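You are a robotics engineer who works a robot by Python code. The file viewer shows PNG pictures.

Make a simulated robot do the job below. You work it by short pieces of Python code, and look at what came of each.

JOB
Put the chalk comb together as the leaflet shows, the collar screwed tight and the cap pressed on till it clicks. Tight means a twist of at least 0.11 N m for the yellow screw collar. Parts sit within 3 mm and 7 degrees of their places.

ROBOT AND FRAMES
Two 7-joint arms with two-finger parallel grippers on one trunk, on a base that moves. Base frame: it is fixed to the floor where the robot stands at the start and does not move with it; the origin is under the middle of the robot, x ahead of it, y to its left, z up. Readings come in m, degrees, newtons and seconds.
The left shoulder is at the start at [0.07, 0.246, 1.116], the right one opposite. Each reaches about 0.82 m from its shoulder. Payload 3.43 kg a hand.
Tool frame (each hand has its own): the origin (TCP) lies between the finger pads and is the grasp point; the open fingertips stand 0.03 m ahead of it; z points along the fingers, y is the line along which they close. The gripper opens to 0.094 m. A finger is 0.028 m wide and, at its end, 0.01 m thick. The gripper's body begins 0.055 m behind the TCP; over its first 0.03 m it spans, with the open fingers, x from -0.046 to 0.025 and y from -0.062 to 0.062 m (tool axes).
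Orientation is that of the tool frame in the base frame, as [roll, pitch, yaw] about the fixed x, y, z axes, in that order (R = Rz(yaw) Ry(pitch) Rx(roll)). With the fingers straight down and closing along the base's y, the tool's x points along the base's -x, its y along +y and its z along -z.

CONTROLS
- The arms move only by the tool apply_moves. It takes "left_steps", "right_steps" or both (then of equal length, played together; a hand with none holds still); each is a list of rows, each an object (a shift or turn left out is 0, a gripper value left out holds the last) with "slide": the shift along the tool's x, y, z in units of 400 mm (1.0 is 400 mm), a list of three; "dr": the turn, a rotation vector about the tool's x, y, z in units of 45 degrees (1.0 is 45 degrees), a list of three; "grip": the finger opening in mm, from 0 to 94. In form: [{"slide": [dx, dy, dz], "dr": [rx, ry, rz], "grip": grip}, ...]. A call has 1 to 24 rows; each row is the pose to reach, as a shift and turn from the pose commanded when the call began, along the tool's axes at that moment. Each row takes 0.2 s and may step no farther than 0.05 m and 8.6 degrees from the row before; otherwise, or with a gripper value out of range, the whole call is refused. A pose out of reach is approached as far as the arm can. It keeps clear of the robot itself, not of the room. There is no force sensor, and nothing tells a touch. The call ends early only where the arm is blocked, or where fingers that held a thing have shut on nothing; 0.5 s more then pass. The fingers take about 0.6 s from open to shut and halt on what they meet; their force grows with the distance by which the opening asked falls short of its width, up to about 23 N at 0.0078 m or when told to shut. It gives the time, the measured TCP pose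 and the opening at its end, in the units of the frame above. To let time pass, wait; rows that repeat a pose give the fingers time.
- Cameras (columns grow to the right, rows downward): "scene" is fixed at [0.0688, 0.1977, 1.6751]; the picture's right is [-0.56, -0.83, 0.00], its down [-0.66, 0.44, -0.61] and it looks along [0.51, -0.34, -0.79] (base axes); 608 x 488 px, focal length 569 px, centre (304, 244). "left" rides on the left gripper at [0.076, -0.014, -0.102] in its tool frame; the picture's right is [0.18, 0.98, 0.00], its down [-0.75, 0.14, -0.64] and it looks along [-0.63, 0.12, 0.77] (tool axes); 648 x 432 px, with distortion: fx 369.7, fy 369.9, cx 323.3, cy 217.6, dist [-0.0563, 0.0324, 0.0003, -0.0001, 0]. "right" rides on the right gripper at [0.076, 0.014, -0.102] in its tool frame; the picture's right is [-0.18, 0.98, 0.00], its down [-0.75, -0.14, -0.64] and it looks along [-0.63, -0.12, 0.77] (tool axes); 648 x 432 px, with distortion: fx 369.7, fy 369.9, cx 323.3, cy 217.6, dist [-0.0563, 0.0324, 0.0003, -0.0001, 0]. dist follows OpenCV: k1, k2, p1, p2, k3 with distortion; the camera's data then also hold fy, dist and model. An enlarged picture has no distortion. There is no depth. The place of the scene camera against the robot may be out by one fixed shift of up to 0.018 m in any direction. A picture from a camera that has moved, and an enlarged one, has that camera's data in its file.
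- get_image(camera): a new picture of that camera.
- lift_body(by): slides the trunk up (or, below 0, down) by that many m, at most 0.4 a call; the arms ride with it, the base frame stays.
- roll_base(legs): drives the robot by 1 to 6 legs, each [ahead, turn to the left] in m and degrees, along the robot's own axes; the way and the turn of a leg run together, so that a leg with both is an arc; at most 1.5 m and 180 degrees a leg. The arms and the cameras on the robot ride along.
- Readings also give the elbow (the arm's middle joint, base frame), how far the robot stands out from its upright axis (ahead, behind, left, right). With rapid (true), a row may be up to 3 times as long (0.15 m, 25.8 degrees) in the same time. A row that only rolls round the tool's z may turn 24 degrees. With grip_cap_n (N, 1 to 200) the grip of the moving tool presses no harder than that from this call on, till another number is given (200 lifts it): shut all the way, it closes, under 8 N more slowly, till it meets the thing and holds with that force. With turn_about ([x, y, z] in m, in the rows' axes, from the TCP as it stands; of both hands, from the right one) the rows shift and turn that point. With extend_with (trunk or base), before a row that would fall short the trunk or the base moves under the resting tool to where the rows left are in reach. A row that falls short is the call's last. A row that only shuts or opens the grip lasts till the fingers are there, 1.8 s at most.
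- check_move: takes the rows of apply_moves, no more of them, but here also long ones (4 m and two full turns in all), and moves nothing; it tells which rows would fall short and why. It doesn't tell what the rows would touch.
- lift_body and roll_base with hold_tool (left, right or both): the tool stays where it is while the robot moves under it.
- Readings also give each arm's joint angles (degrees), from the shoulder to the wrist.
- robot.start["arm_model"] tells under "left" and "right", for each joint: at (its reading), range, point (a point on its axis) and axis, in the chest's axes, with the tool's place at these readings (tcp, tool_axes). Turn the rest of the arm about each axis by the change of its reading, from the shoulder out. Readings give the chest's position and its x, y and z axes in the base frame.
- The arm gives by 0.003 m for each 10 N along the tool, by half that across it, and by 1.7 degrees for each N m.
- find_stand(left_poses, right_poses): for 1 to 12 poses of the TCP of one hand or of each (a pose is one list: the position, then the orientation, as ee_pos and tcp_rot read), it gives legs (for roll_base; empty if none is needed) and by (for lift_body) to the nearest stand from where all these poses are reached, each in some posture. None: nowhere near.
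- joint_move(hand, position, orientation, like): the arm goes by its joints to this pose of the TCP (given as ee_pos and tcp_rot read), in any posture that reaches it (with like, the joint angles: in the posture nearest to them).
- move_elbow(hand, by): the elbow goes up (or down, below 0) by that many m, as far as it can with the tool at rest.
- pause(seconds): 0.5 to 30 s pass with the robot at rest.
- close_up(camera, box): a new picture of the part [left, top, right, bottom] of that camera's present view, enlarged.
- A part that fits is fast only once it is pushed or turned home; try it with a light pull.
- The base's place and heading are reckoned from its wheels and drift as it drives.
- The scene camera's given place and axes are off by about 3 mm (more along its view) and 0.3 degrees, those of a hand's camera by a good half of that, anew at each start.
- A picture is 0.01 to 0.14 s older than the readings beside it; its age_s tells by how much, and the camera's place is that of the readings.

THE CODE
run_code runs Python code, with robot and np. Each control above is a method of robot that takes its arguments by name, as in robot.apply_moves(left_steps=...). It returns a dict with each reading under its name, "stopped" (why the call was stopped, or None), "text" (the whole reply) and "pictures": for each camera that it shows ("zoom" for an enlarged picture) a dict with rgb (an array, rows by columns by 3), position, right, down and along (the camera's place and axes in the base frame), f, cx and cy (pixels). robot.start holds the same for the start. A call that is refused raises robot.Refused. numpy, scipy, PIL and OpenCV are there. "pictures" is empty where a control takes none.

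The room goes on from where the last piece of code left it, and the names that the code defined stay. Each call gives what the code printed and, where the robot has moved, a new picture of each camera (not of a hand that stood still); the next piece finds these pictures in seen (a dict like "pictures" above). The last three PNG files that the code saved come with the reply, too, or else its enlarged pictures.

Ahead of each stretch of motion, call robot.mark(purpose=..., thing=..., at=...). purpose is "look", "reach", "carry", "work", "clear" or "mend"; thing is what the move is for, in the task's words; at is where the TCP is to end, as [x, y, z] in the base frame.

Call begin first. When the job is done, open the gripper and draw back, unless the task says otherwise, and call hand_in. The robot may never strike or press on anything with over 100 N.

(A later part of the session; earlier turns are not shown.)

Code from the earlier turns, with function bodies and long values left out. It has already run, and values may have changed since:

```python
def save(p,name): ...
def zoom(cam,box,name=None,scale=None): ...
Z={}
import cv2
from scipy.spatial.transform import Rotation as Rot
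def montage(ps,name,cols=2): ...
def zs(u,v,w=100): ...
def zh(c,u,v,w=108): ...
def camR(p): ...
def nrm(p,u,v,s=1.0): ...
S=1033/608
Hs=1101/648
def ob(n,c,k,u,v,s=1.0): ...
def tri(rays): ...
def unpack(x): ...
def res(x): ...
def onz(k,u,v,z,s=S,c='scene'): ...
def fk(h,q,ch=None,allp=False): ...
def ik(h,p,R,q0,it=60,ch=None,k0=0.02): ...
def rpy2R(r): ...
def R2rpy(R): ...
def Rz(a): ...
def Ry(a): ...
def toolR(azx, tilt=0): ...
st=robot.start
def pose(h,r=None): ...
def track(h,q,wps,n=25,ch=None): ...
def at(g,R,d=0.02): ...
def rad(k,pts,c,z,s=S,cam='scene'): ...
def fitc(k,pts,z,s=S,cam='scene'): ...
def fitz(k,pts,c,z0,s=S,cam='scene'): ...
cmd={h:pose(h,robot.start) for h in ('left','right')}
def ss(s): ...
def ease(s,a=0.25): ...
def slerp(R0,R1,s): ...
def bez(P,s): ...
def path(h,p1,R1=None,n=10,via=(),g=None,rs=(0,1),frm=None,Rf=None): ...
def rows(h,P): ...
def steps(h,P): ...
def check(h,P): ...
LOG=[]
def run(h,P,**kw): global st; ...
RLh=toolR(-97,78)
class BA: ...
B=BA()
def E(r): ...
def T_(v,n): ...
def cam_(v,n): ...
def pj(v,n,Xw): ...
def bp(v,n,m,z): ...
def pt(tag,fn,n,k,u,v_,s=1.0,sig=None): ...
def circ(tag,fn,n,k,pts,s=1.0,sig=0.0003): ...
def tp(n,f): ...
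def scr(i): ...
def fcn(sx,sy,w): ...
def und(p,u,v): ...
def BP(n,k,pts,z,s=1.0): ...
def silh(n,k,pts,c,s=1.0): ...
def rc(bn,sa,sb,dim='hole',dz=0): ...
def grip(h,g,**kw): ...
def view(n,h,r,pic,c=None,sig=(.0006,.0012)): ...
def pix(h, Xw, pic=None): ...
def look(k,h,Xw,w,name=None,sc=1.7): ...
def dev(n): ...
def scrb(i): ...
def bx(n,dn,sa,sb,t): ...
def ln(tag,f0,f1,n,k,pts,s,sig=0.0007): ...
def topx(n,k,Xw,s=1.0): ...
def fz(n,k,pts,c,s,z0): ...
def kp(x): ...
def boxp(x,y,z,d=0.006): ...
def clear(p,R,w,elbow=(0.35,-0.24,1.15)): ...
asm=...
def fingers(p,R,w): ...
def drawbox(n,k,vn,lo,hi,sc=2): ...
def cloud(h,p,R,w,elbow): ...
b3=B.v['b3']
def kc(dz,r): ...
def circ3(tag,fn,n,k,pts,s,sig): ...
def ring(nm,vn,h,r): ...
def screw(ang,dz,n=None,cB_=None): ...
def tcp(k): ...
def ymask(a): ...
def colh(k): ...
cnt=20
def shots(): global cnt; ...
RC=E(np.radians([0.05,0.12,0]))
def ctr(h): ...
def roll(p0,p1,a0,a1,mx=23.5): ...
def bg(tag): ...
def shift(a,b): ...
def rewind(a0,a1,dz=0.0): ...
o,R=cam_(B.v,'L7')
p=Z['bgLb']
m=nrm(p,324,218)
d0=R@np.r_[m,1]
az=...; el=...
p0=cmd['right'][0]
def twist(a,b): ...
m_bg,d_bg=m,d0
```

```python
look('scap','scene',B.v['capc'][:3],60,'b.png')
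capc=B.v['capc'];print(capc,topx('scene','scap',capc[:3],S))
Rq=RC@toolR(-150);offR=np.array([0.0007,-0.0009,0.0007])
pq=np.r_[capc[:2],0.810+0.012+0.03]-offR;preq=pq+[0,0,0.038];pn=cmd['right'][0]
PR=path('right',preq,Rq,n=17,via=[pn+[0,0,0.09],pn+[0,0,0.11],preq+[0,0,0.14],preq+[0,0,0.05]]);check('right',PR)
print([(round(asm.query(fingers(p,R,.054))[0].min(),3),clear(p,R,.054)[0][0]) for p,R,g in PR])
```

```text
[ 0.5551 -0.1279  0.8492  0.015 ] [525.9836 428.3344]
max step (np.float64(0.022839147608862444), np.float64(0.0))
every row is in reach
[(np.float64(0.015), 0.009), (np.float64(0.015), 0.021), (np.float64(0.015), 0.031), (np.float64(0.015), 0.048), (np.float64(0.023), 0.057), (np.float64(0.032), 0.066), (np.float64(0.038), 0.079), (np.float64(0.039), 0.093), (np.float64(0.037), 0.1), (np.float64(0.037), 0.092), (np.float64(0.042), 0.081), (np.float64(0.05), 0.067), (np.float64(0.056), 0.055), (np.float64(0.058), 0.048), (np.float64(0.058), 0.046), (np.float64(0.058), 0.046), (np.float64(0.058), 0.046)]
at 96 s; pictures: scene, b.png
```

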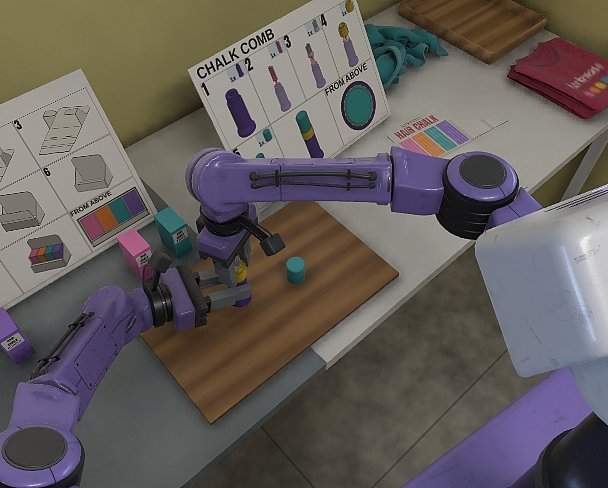

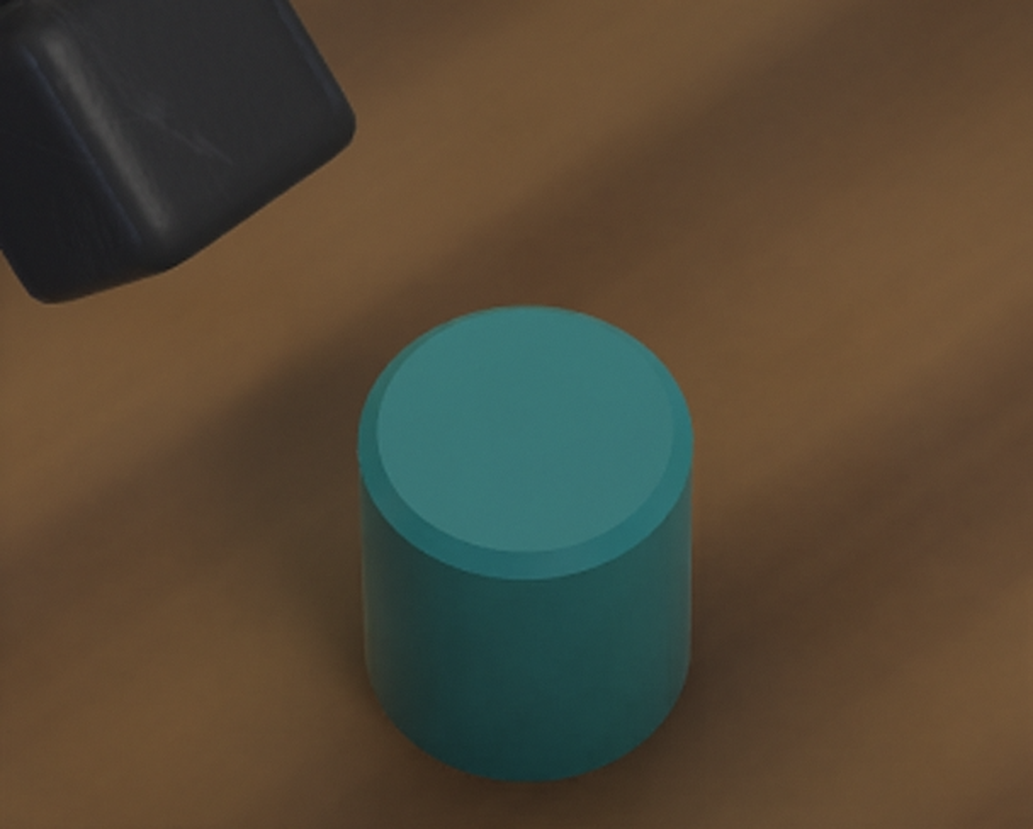

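```python
robot.mark(purpose='clear',thing='yellow screw collar',at=[float(x) for x in pn])
grip('right',54,grip_cap_n=200);assert st['right_gripper_width']>0.05
bg('h');print('spring back Nm',twist('h','g'),twist('b','h'))
robot.mark(purpose='reach',thing='teal cap',at=[float(x) for x in pq])
run('right',PR);ST20=st
look('R30','right',capc[:3]-[0,0,0.015],180,'a.png');look('L30','left',b3[:3]+[0,0,-0.003],230,'c.png');look('s30','scene',b3[:3]+[0,0,0.01],70,'b.png')
view('R30','right',st,Z['R30'],cmd['right']);print(colh('L30'))
```

```text
right t 96.2 stopped None pos [ 0.5736 -0.0222  0.9161] err mm [ 0.7 -0.7  0.7] deg [-0.29  0.09 -0.2 ] w 0.0542 q [89.6, 12.3, 88.7, 67.6, -55.4, -107.9, 59.9] chest [-0.0012, -0.0003, 1.1174]
spring back Nm 0.108 0.108
right t 100.0 stopped None pos [ 0.5533 -0.1279  0.8892] err mm [-1.1 -0.9 -0.1] deg [-0.29  0.09 -0.2 ] w 0.0542 q [86.0, 32.1, 89.6, 84.9, -59.6, -105.9, 56.6] chest [-0.0002, -0.0016, 1.1164]
(np.float64(-14.55), 118)
at 100 s; pictures: scene, right, a.png, c.png, b.png
```

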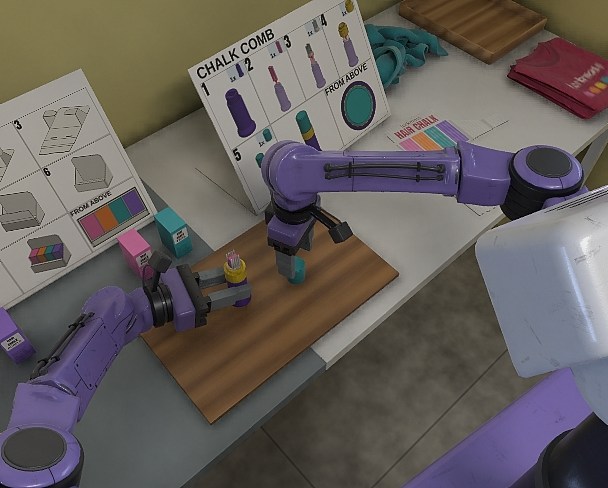

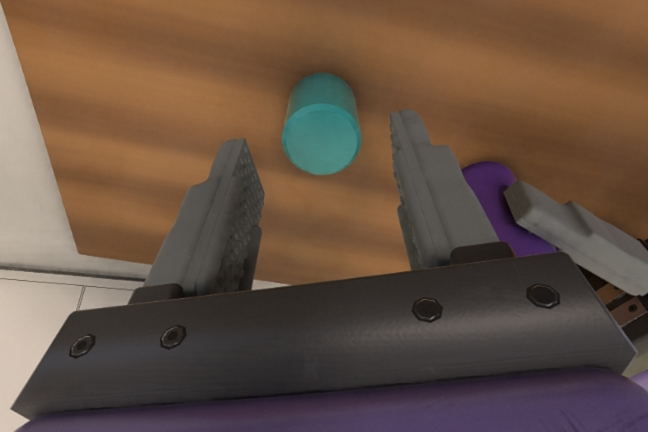

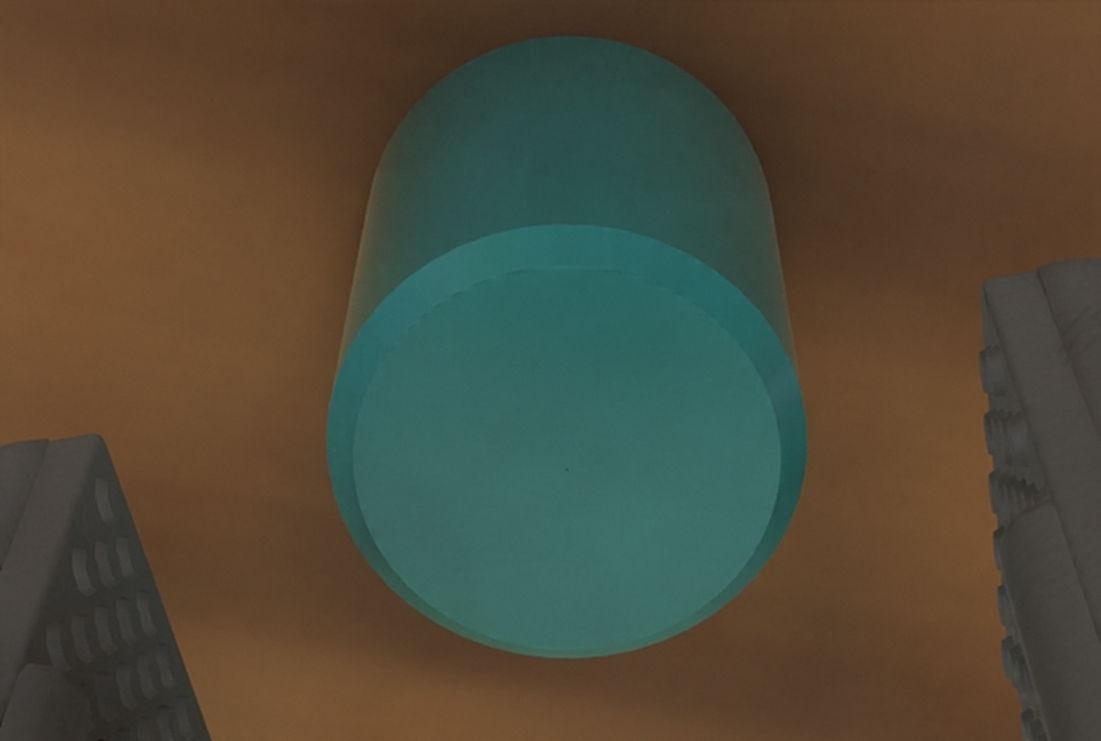

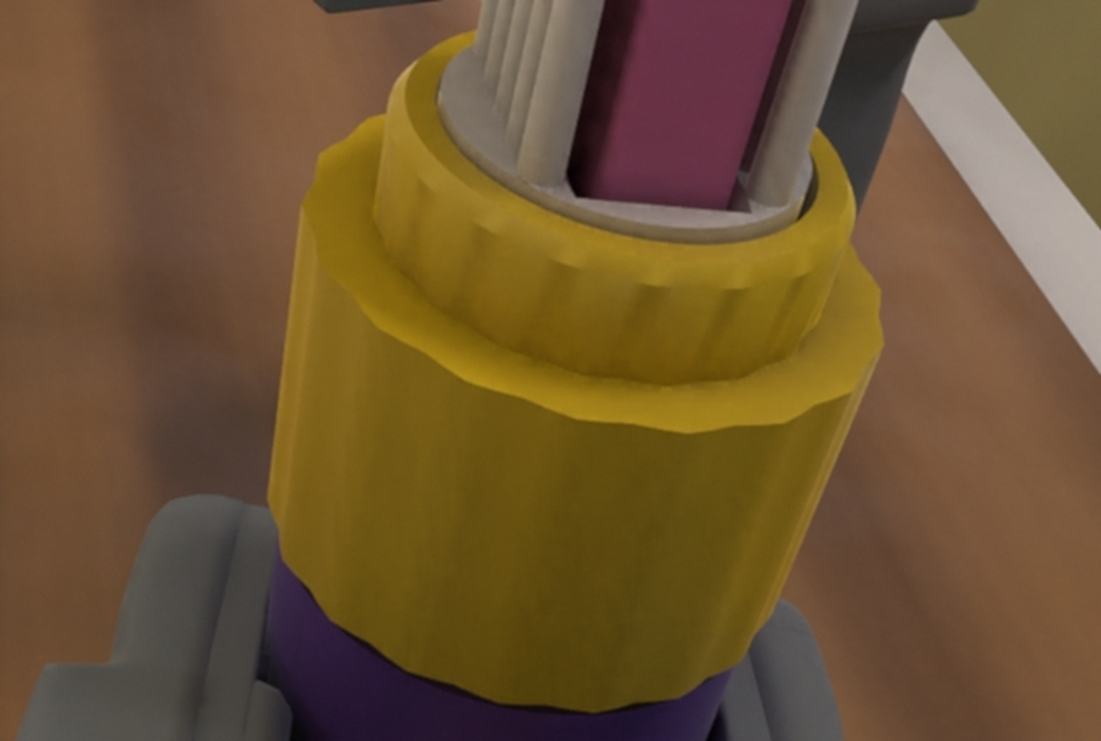

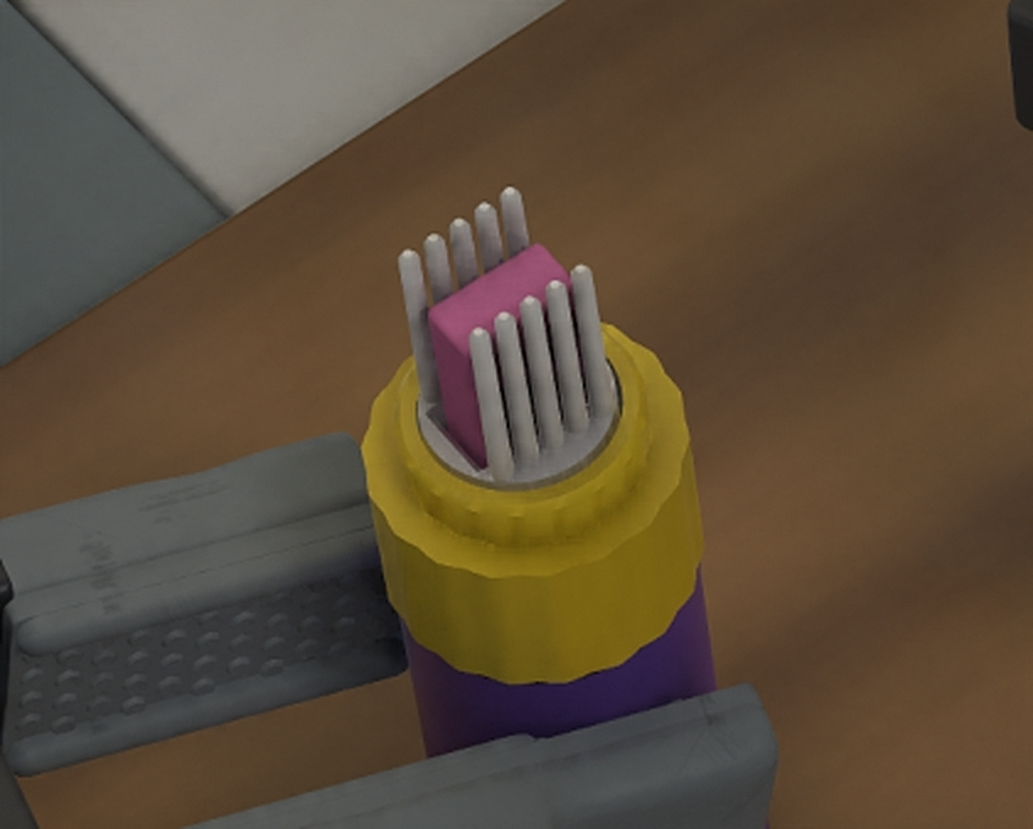

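```python
B.add('cp',capc[:3],[.0004,.0004,.001])
pt('cp',lambda v:v['cp'],'R30','R30',567,469,Hs);pt('cp',lambda v:v['cp'],'scene','scap',525.5,428.5,S)
circ('cp',lambda v:(*v['cp'],.015),'R30','R30',[(353,458),(781,460),(565,268)],Hs,.0001)
circ('cp',lambda v:(*v['cp'][:2],v['cp'][2]-.002,.017),'R30','R30',[(327,440),(807,438),(565,224),(568,658)],Hs,.0001)
circ('cp',lambda v:(*v['cp'][:2],.810,.017),'R30','R30',[(567,36),(430,88),(710,92)],Hs,.0001)
circ('cp',lambda v:(*v['cp'][:2],.810,.017),'scene','scap',[(527,782),(410,741),(645,741)],S,.0002)
B.solve(['cp','R30'],['cp','cmd:R30']);p,R=T_(B.v,'R30');d=B.v['cp']-p;print(B.v['cp'],d*1e3,dev('R30'))
assert np.linalg.norm(d[:2])<0.002
Rq2=E(np.radians([0.15,-0.1,0]))@Rq
pq2=preq+[d[0],d[1]+0.0003,-0.038]
run('right',path('right',pq2,Rq2,n=6));grip('right',0);ST21=st
Z['R31']=zoom('right',[215,85,435,232],'a.png',1.7);look('s31','scene',capc[:3]+[0,0,0.02],100,'b.png')
view('R31','right',st,Z['R31'],cmd['right'])
```

```text
cost 4.4 n 32 worst [(1.2, 'cp:R30'), (1.0, 'cmd:R30'), (0.7, 'cp:R30'), (0.6, 'cp:scene'), (0.5, 'cp:R30'), (0.5, 'cp:R30')]
[ 0.5551 -0.1279  0.8489] [  0.4603  -0.3275 -41.0505] (array([ 0.249 , -0.5365,  0.6828]), array([-0.2726,  0.1331, -0.1723]))
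right t 101.5 stopped None pos [ 0.5538 -0.1274  0.8523] err mm [-1.  -0.3  1. ] deg [-0.15 -0.11 -0.1 ] w 0.0542 q [81.7, 32.0, 89.5, 84.1, -65.1, -101.6, 54.0] chest [-0.0002, -0.0017, 1.1162]
right t 102.5 stopped None pos [ 0.5543 -0.127   0.8522] err mm [-0.5  0.1  0.9] deg [-0.05 -0.28 -0.  ] w 0.033 q [81.7, 31.9, 89.4, 84.0, -65.1, -101.4, 53.9] chest [-0.0002, -0.0016, 1.1162]
at 103 s; pictures: scene, right, a.png, b.png
```

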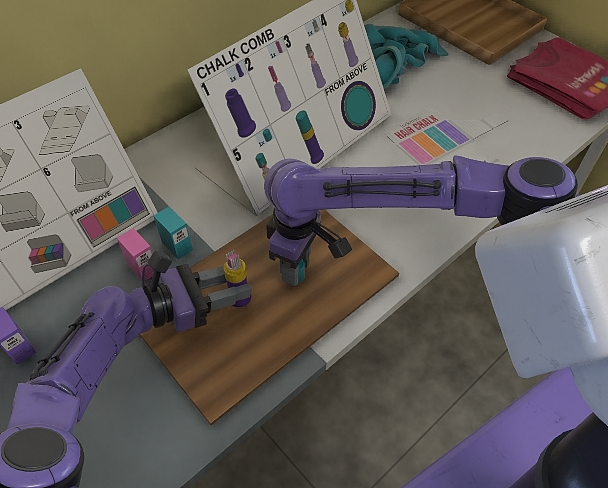

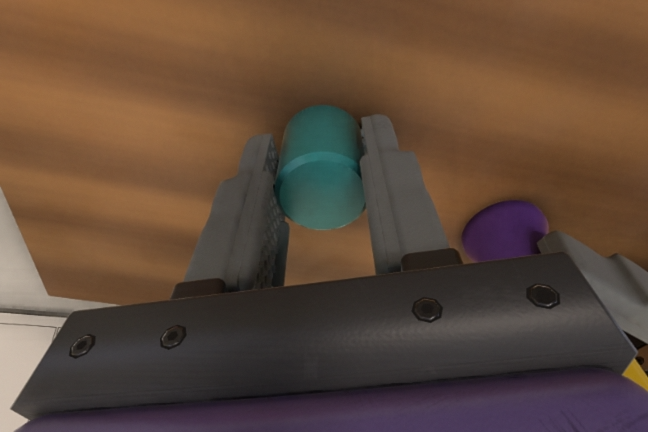

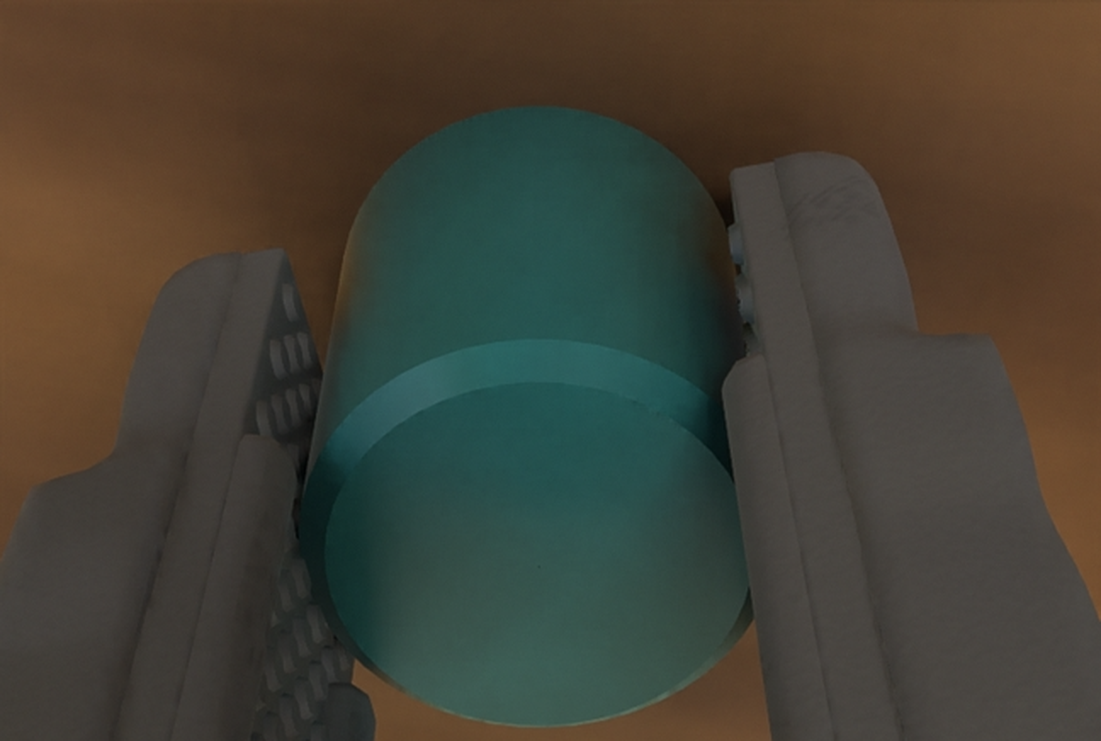

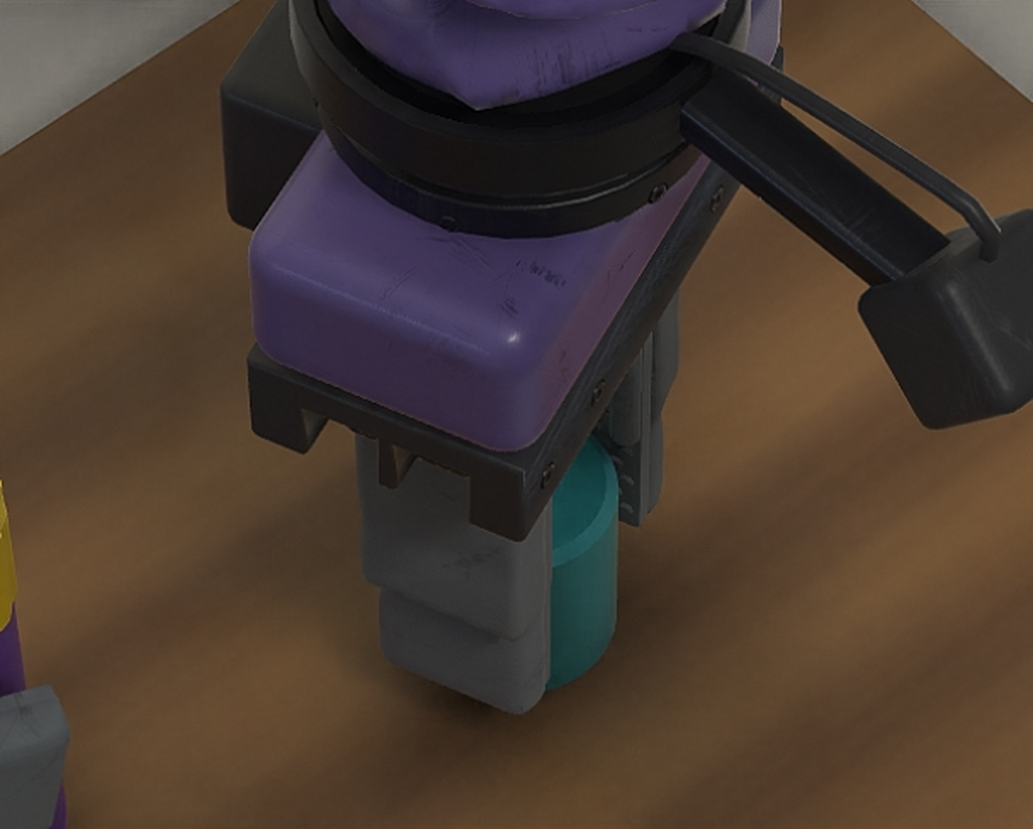

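```python
def capfit(nm,vn,k,ctr_,top_,ch_,bot_):
    B.add(nm,[0,0,.042,0,0],[.003,.001,.01,.03,.01])
    pt(nm,lambda v:ring(nm,vn,.039,0)(v)[0],vn,k,*ctr_,Hs)
    circ3(nm,ring(nm,vn,.039,.015),vn,k,top_,Hs,.0001);circ3(nm,ring(nm,vn,.037,.017),vn,k,ch_,Hs,.0001);circ3(nm,ring(nm,vn,0,.017),vn,k,bot_,Hs,.0001)
capfit('pq31','R31','R31',(538,566),[(325,555),(535,382)],[(535,338),(300,540),(545,727)],[(540,106),(400,164),(680,162)])
B.solve(['pq31'],['pq31']);x=B.v['pq31'];print(x[:3]*1e3,np.degrees(x[3:]),ring('pq31','R31',0,0)(B.v))
B.add('kt4',[*b3[:2],b3[2]+.04,b3[3]],[.002,.002,.0001,.03])
for sg,a in [((1,1),(510,189)),((-1,1),(408,253)),((-1,-1),(479,331)),((1,-1),(581,268))]: pt('kt4',rc('kt4',*sg,'td'),'scene','s30',*a,S)
B.solve(['kt4'],['kt4']);print((B.v['kt4']-b3)*1e3)
pq3=np.r_[b3[:2],0.9145]-Rq2@x[:3]-np.array([0.0007,-0.0006,0.0007])
PR=path('right',pq3,n=21,via=[pq2+[0,0,0.12],pq2+[0,0,0.19],pq3+[0,0,0.08],pq3+[0,0,0.06],pq3+[0,0,0.04]]);print(steps('right',PR))
for p,R,g in PR: c=p+R@x[:3];print(round(np.linalg.norm(p[:2]-pq3[:2]),4),round(c[2],4))
```

```text
cost 3.4 n 15 worst [(2.1, 'pq31:R31'), (0.6, 'pq31:R31'), (0.5, 'pq31:R31'), (0.3, 'pq31:R31')]
[-1.2753  0.0568 42.874 ] [ 0.3122 -0.2701] (array([ 0.556 , -0.1265,  0.8093]), array([-0.0056, -0.0089,  0.9999]), 0)
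cost 0.2 n 12 worst [(0.5, 'kt4:scene'), (0.3, 'kt4:scene'), (0.1, 'kt4:scene'), (0.1, 'kt4:scene')]
[-0.1693  0.1939 39.9999 -2.6528]
(np.float64(0.028529899225162525), np.float64(0.0))
0.106 0.8128
0.106 0.8254
0.1057 0.8453
0.1045 0.8707
0.1009 0.899
0.0936 0.9257
0.0832 0.9463
0.0705 0.961
0.0567 0.9704
0.0429 0.9752
0.0304 0.9762
0.0197 0.9741
0.0115 0.9694
0.0057 0.9627
0.0023 0.9543
0.0006 0.9443
0.0001 0.9345
0.0 0.926
0.0 0.9194
0.0 0.9152
0.0 0.9138
at 103 s; pictures: none, as the robot has not moved
```

```python
robot.mark(purpose='carry',thing='teal cap',at=[float(a) for a in pq3-[0,0,0.012]])
run('right',PR);ST22=st
Z['R32']=zoom('right',[215,85,435,232],'a.png',1.7);look('L32','left',b3[:3]+[0,0,-0.003],230,'c.png');look('s32','scene',b3[:3]+[0,0,0.01],70,'b.png')
view('R32','right',st,Z['R32'],cmd['right'])
```

```text
right t 107.0 stopped None pos [ 0.5724 -0.0231  0.9583] err mm [ 0.5 -0.7  1.6] deg [-0.19 -0.24 -0.1 ] w 0.033 q [93.6, 13.1, 89.8, 68.6, -50.6, -111.9, 62.1] chest [-0.0001, -0.0015, 1.1165]
at 107 s; pictures: scene, right, a.png, c.png, b.png
```

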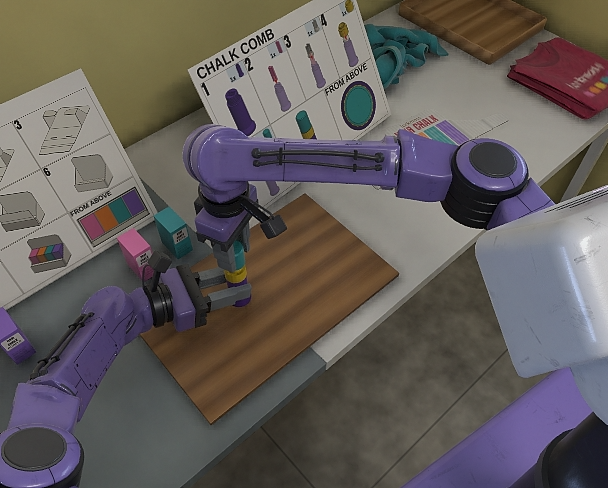

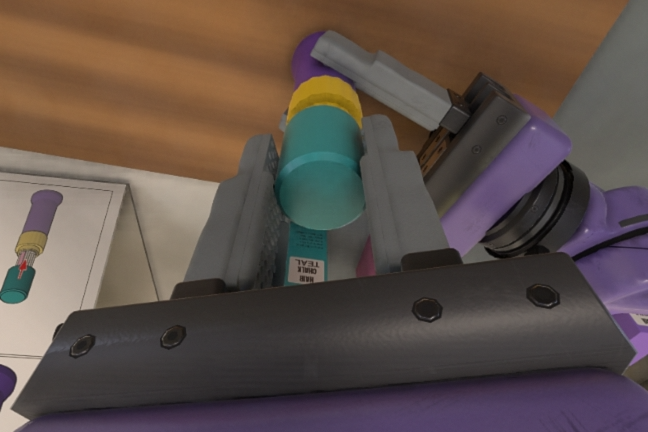

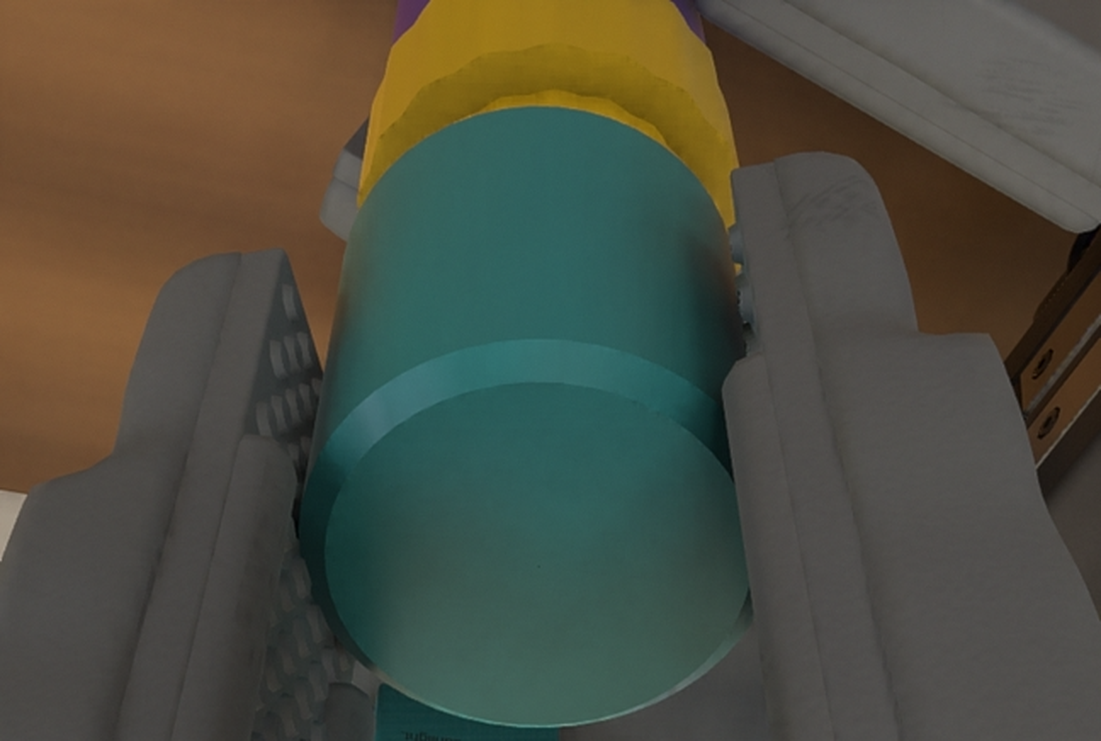

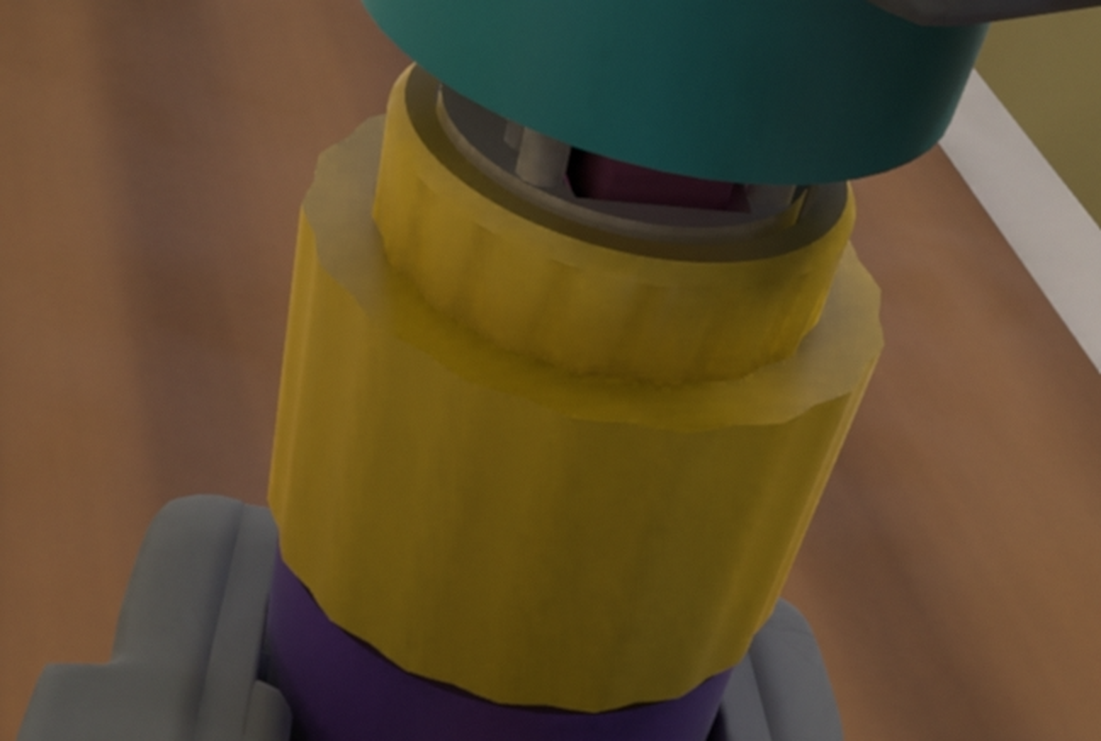

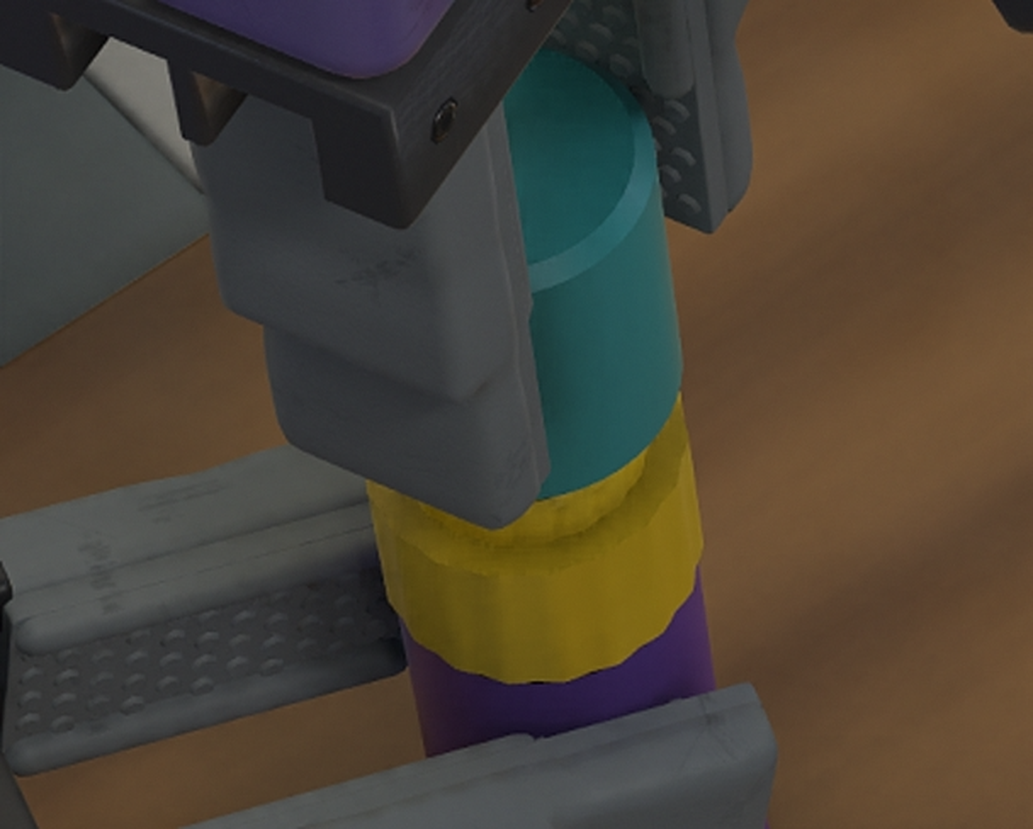

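```python
view('L32','left',st,Z['L32'],cmd['left'])
B.add('cw',[*b3[:2],b3[2]-.0146],[.001,.001,.0003])
def cw(h,r): return lambda v:(*v['cw'][:2],v['cw'][2]+h,r)
t='pq32'
circ(t,cw(.021,.0183),'scene','s30',[(361,445),(372,491),(396,532),(440,561),(493,578),(551,574),(607,558),(651,523),(681,481),(691,434),(682,389)],S,.00015)
circ(t,cw(0,.0183),'scene','s30',[(390,598),(416,639),(458,668),(510,683),(569,681),(622,663),(666,631),(697,588)],S,.00015)
circ(t,cw(.021,.0183),'L32','L30',[(317,156),(300,210),(319,270),(379,330),(472,381),(577,418),(689,434),(785,423),(853,393),(885,344),(881,289)],Hs,.0002)
circ(t,cw(0,.0183),'L32','L30',[(268,495),(280,556),(328,618),(406,668),(501,702),(596,713),(682,698)],Hs,.0002)
circ(t,cw(.021,.0183),'R32','R32',[(548,43),(614,51),(481,58),(674,83),(424,90),(716,129),(382,139)],Hs,.00015)
capfit(t,'R32','R32',(538,566),[(325,555),(535,382)],[(535,338),(300,540),(545,727)],[(540,106),(400,160),(680,160)])
circ3(t,ring(t,'R32',0,.017),'L32','L32',[(364,4),(413,61),(530,129),(650,167),(780,185),(900,168),(940,140)],Hs,.0002)
circ3(t,ring(t,'R32',0,.017),'scene','s32',[(545,499),(600,483),(645,451),(676,403)],S,.00015)
circ3(t,ring(t,'R32',.039,.015),'scene','s32',[(635,140),(530,263),(600,226)],S,.00015)
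pt(t,tp('R32',scr(0)),'scene','s32',446,120,S)
B.solve([t,'R32','L32','cw'],[t,'cmd:R32','cmd:L32']);x=B.v[t];print(x[:3]*1e3,np.degrees(x[3:]),dev('R32'),dev('L32'))
c,ax,_=ring(t,'R32',0,0)(B.v);print((c-B.v['cw']-[0,0,.021])*1e3,np.degrees(ax[:2]),(B.v['cw']-b3[:3])*1e3)
```

```text
cost 41.3 n 102 worst [(3.5, 'pq32:scene'), (2.5, 'pq32:R32'), (2.1, 'pq32:scene'), (2.1, 'pq32:scene'), (1.4, 'pq32:R32'), (1.4, 'cmd:R32')]
[-1.1213  0.0405 42.8791] [ 0.0244 -0.2671] (array([ 0.0648, -1.763 ,  1.0593]), array([-0.2291, -0.0877, -0.048 ])) (array([ 0.7324, -0.1481, -0.0438]), array([-0.2151, -0.108 ,  0.0783]))
[-0.6229 -1.2659 12.6751] [ 0.0444 -0.2145] [ -0.0714  -0.1604 -14.7396]
at 107 s; pictures: none, as the robot has not moved
```

```python
q0=pq3+[0.0006,0.0012,0]
robot.mark(purpose='work',thing='teal cap, pressed on till it clicks',at=[float(a) for a in q0-[0,0,0.0127]])
run('right',[(q0-[0,0,d/1e3],Rq2,None) for d in (0.7,2.2,4,6,8,10,12,14,16,17.5)])
def caph(k):
    # height of the cap's rim over the collar's shoulder, from the left camera
    p=Z[k];a=cv2.GaussianBlur(p['rgb'],(3,3),0).astype(float);y=(a[...,1]-a[...,0])/(a[...,1]+a[...,0]+10);o,R=cam_(B.v,'L32');hs=[];cw_=B.v['cw']
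    for u in range(0,648,2):
        i=np.where(y[:-8,u]>0.2)[0]
        if len(i)<10: continue
        v=i[-1]
        while y[v+1,u]>0.08: v+=1
        v=v+(y[v,u]-0.08)/(y[v,u]-y[v+1,u]);d=R@np.r_[nrm(p,u,v),1];w=o[:2]-cw_[:2];A=d[:2]@d[:2];Bq=w@d[:2];D_=Bq*Bq-A*(w@w-0.017**2)
        if D_>0.3*A*0.017**2: hs.append(o[2]+d[2]*(-Bq-np.sqrt(D_))/A-cw_[2]-.021)
    return np.percentile(hs,[10,50,90]).round(5)*1e3
cnt=32
def shots2():
    global cnt;cnt+=1
    Z['R%d'%cnt]=zoom('right',[215,85,435,232],'a.png',1.7);look('L%d'%cnt,'left',b3[:3]+[0,0,-0.003],230,'c.png');look('s%d'%cnt,'scene',b3[:3]+[0,0,0.01],70,'b.png')
    print(cnt,'tcp-cmd',(tcp('R%d'%cnt)-cmd['right'][0])*1e3,'cap gap',caph('L%d'%cnt),'collar',colh('L%d'%cnt),st['left_ee_pos'])
print(caph('L32'));shots2()
```

```text
right t 109.4 stopped None pos [ 0.5716 -0.0228  0.9457] err mm [-0.9 -1.6  6.5] deg [-0.22 -0.38 -0.  ] w 0.0332 q [92.7, 12.6, 88.9, 68.1, -52.0, -110.1, 61.1] chest [-0.0011, -0.0002, 1.117]
[13.35 13.41 13.52]
33 tcp-cmd [-0.5604 -1.1198  6.4027] cap gap [-0.14 -0.11 -0.09] collar (np.float64(-14.58), 118) [0.5751, -0.0072, 0.8597]
at 109 s; pictures: scene, right, a.png, c.png, b.png
```

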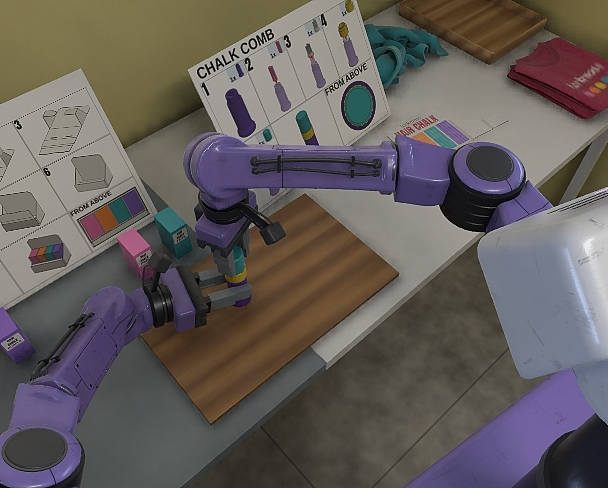

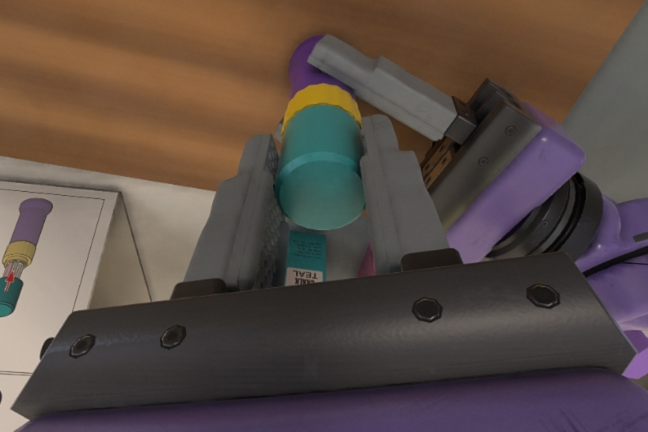

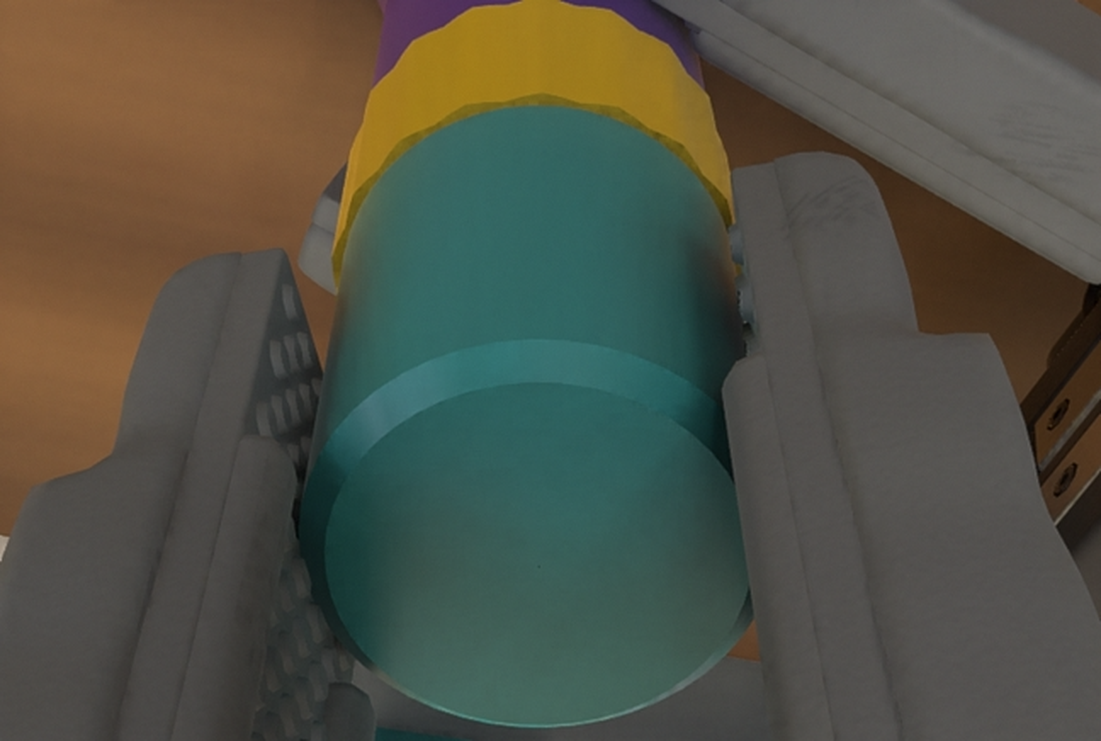

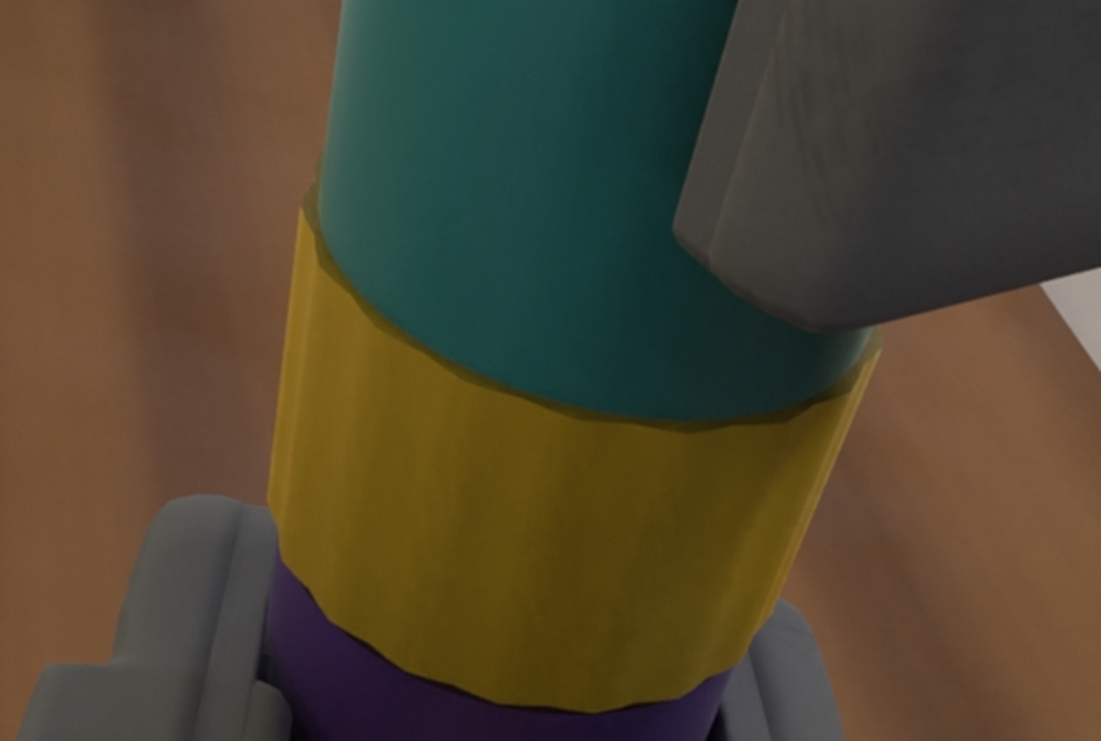

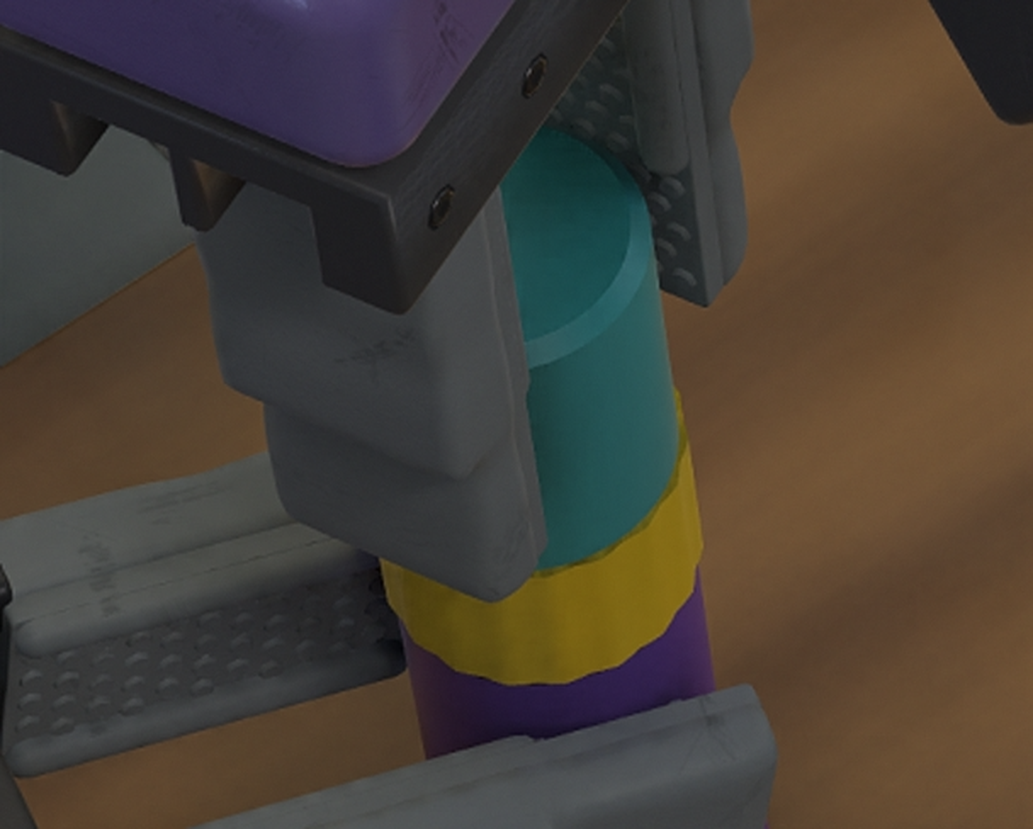

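```python
robot.mark(purpose='work',thing='teal cap, light pull to check the click',at=[float(a) for a in q0-[0,0,0.011]])
run('right',[(q0-[0,0,d/1e3],Rq2,None) for d in (15.5,13.2,11.7,10.8)]);shots2()
```

```text
right t 110.2 stopped None pos [ 0.5718 -0.0226  0.9459] err mm [-0.7 -1.4  0. ] deg [-0.37 -0.12 -0.  ] w 0.0329 q [92.9, 12.6, 88.7, 68.1, -51.6, -110.2, 61.2] chest [0.0003, -0.0013, 1.1161]
34 tcp-cmd [-0.0911 -0.6029  0.053 ] cap gap [-0.09 -0.06 -0.04] collar (np.float64(-14.54), 118) [0.5752, -0.0071, 0.8598]
at 110 s; pictures: scene, a.png, c.png, b.png
```

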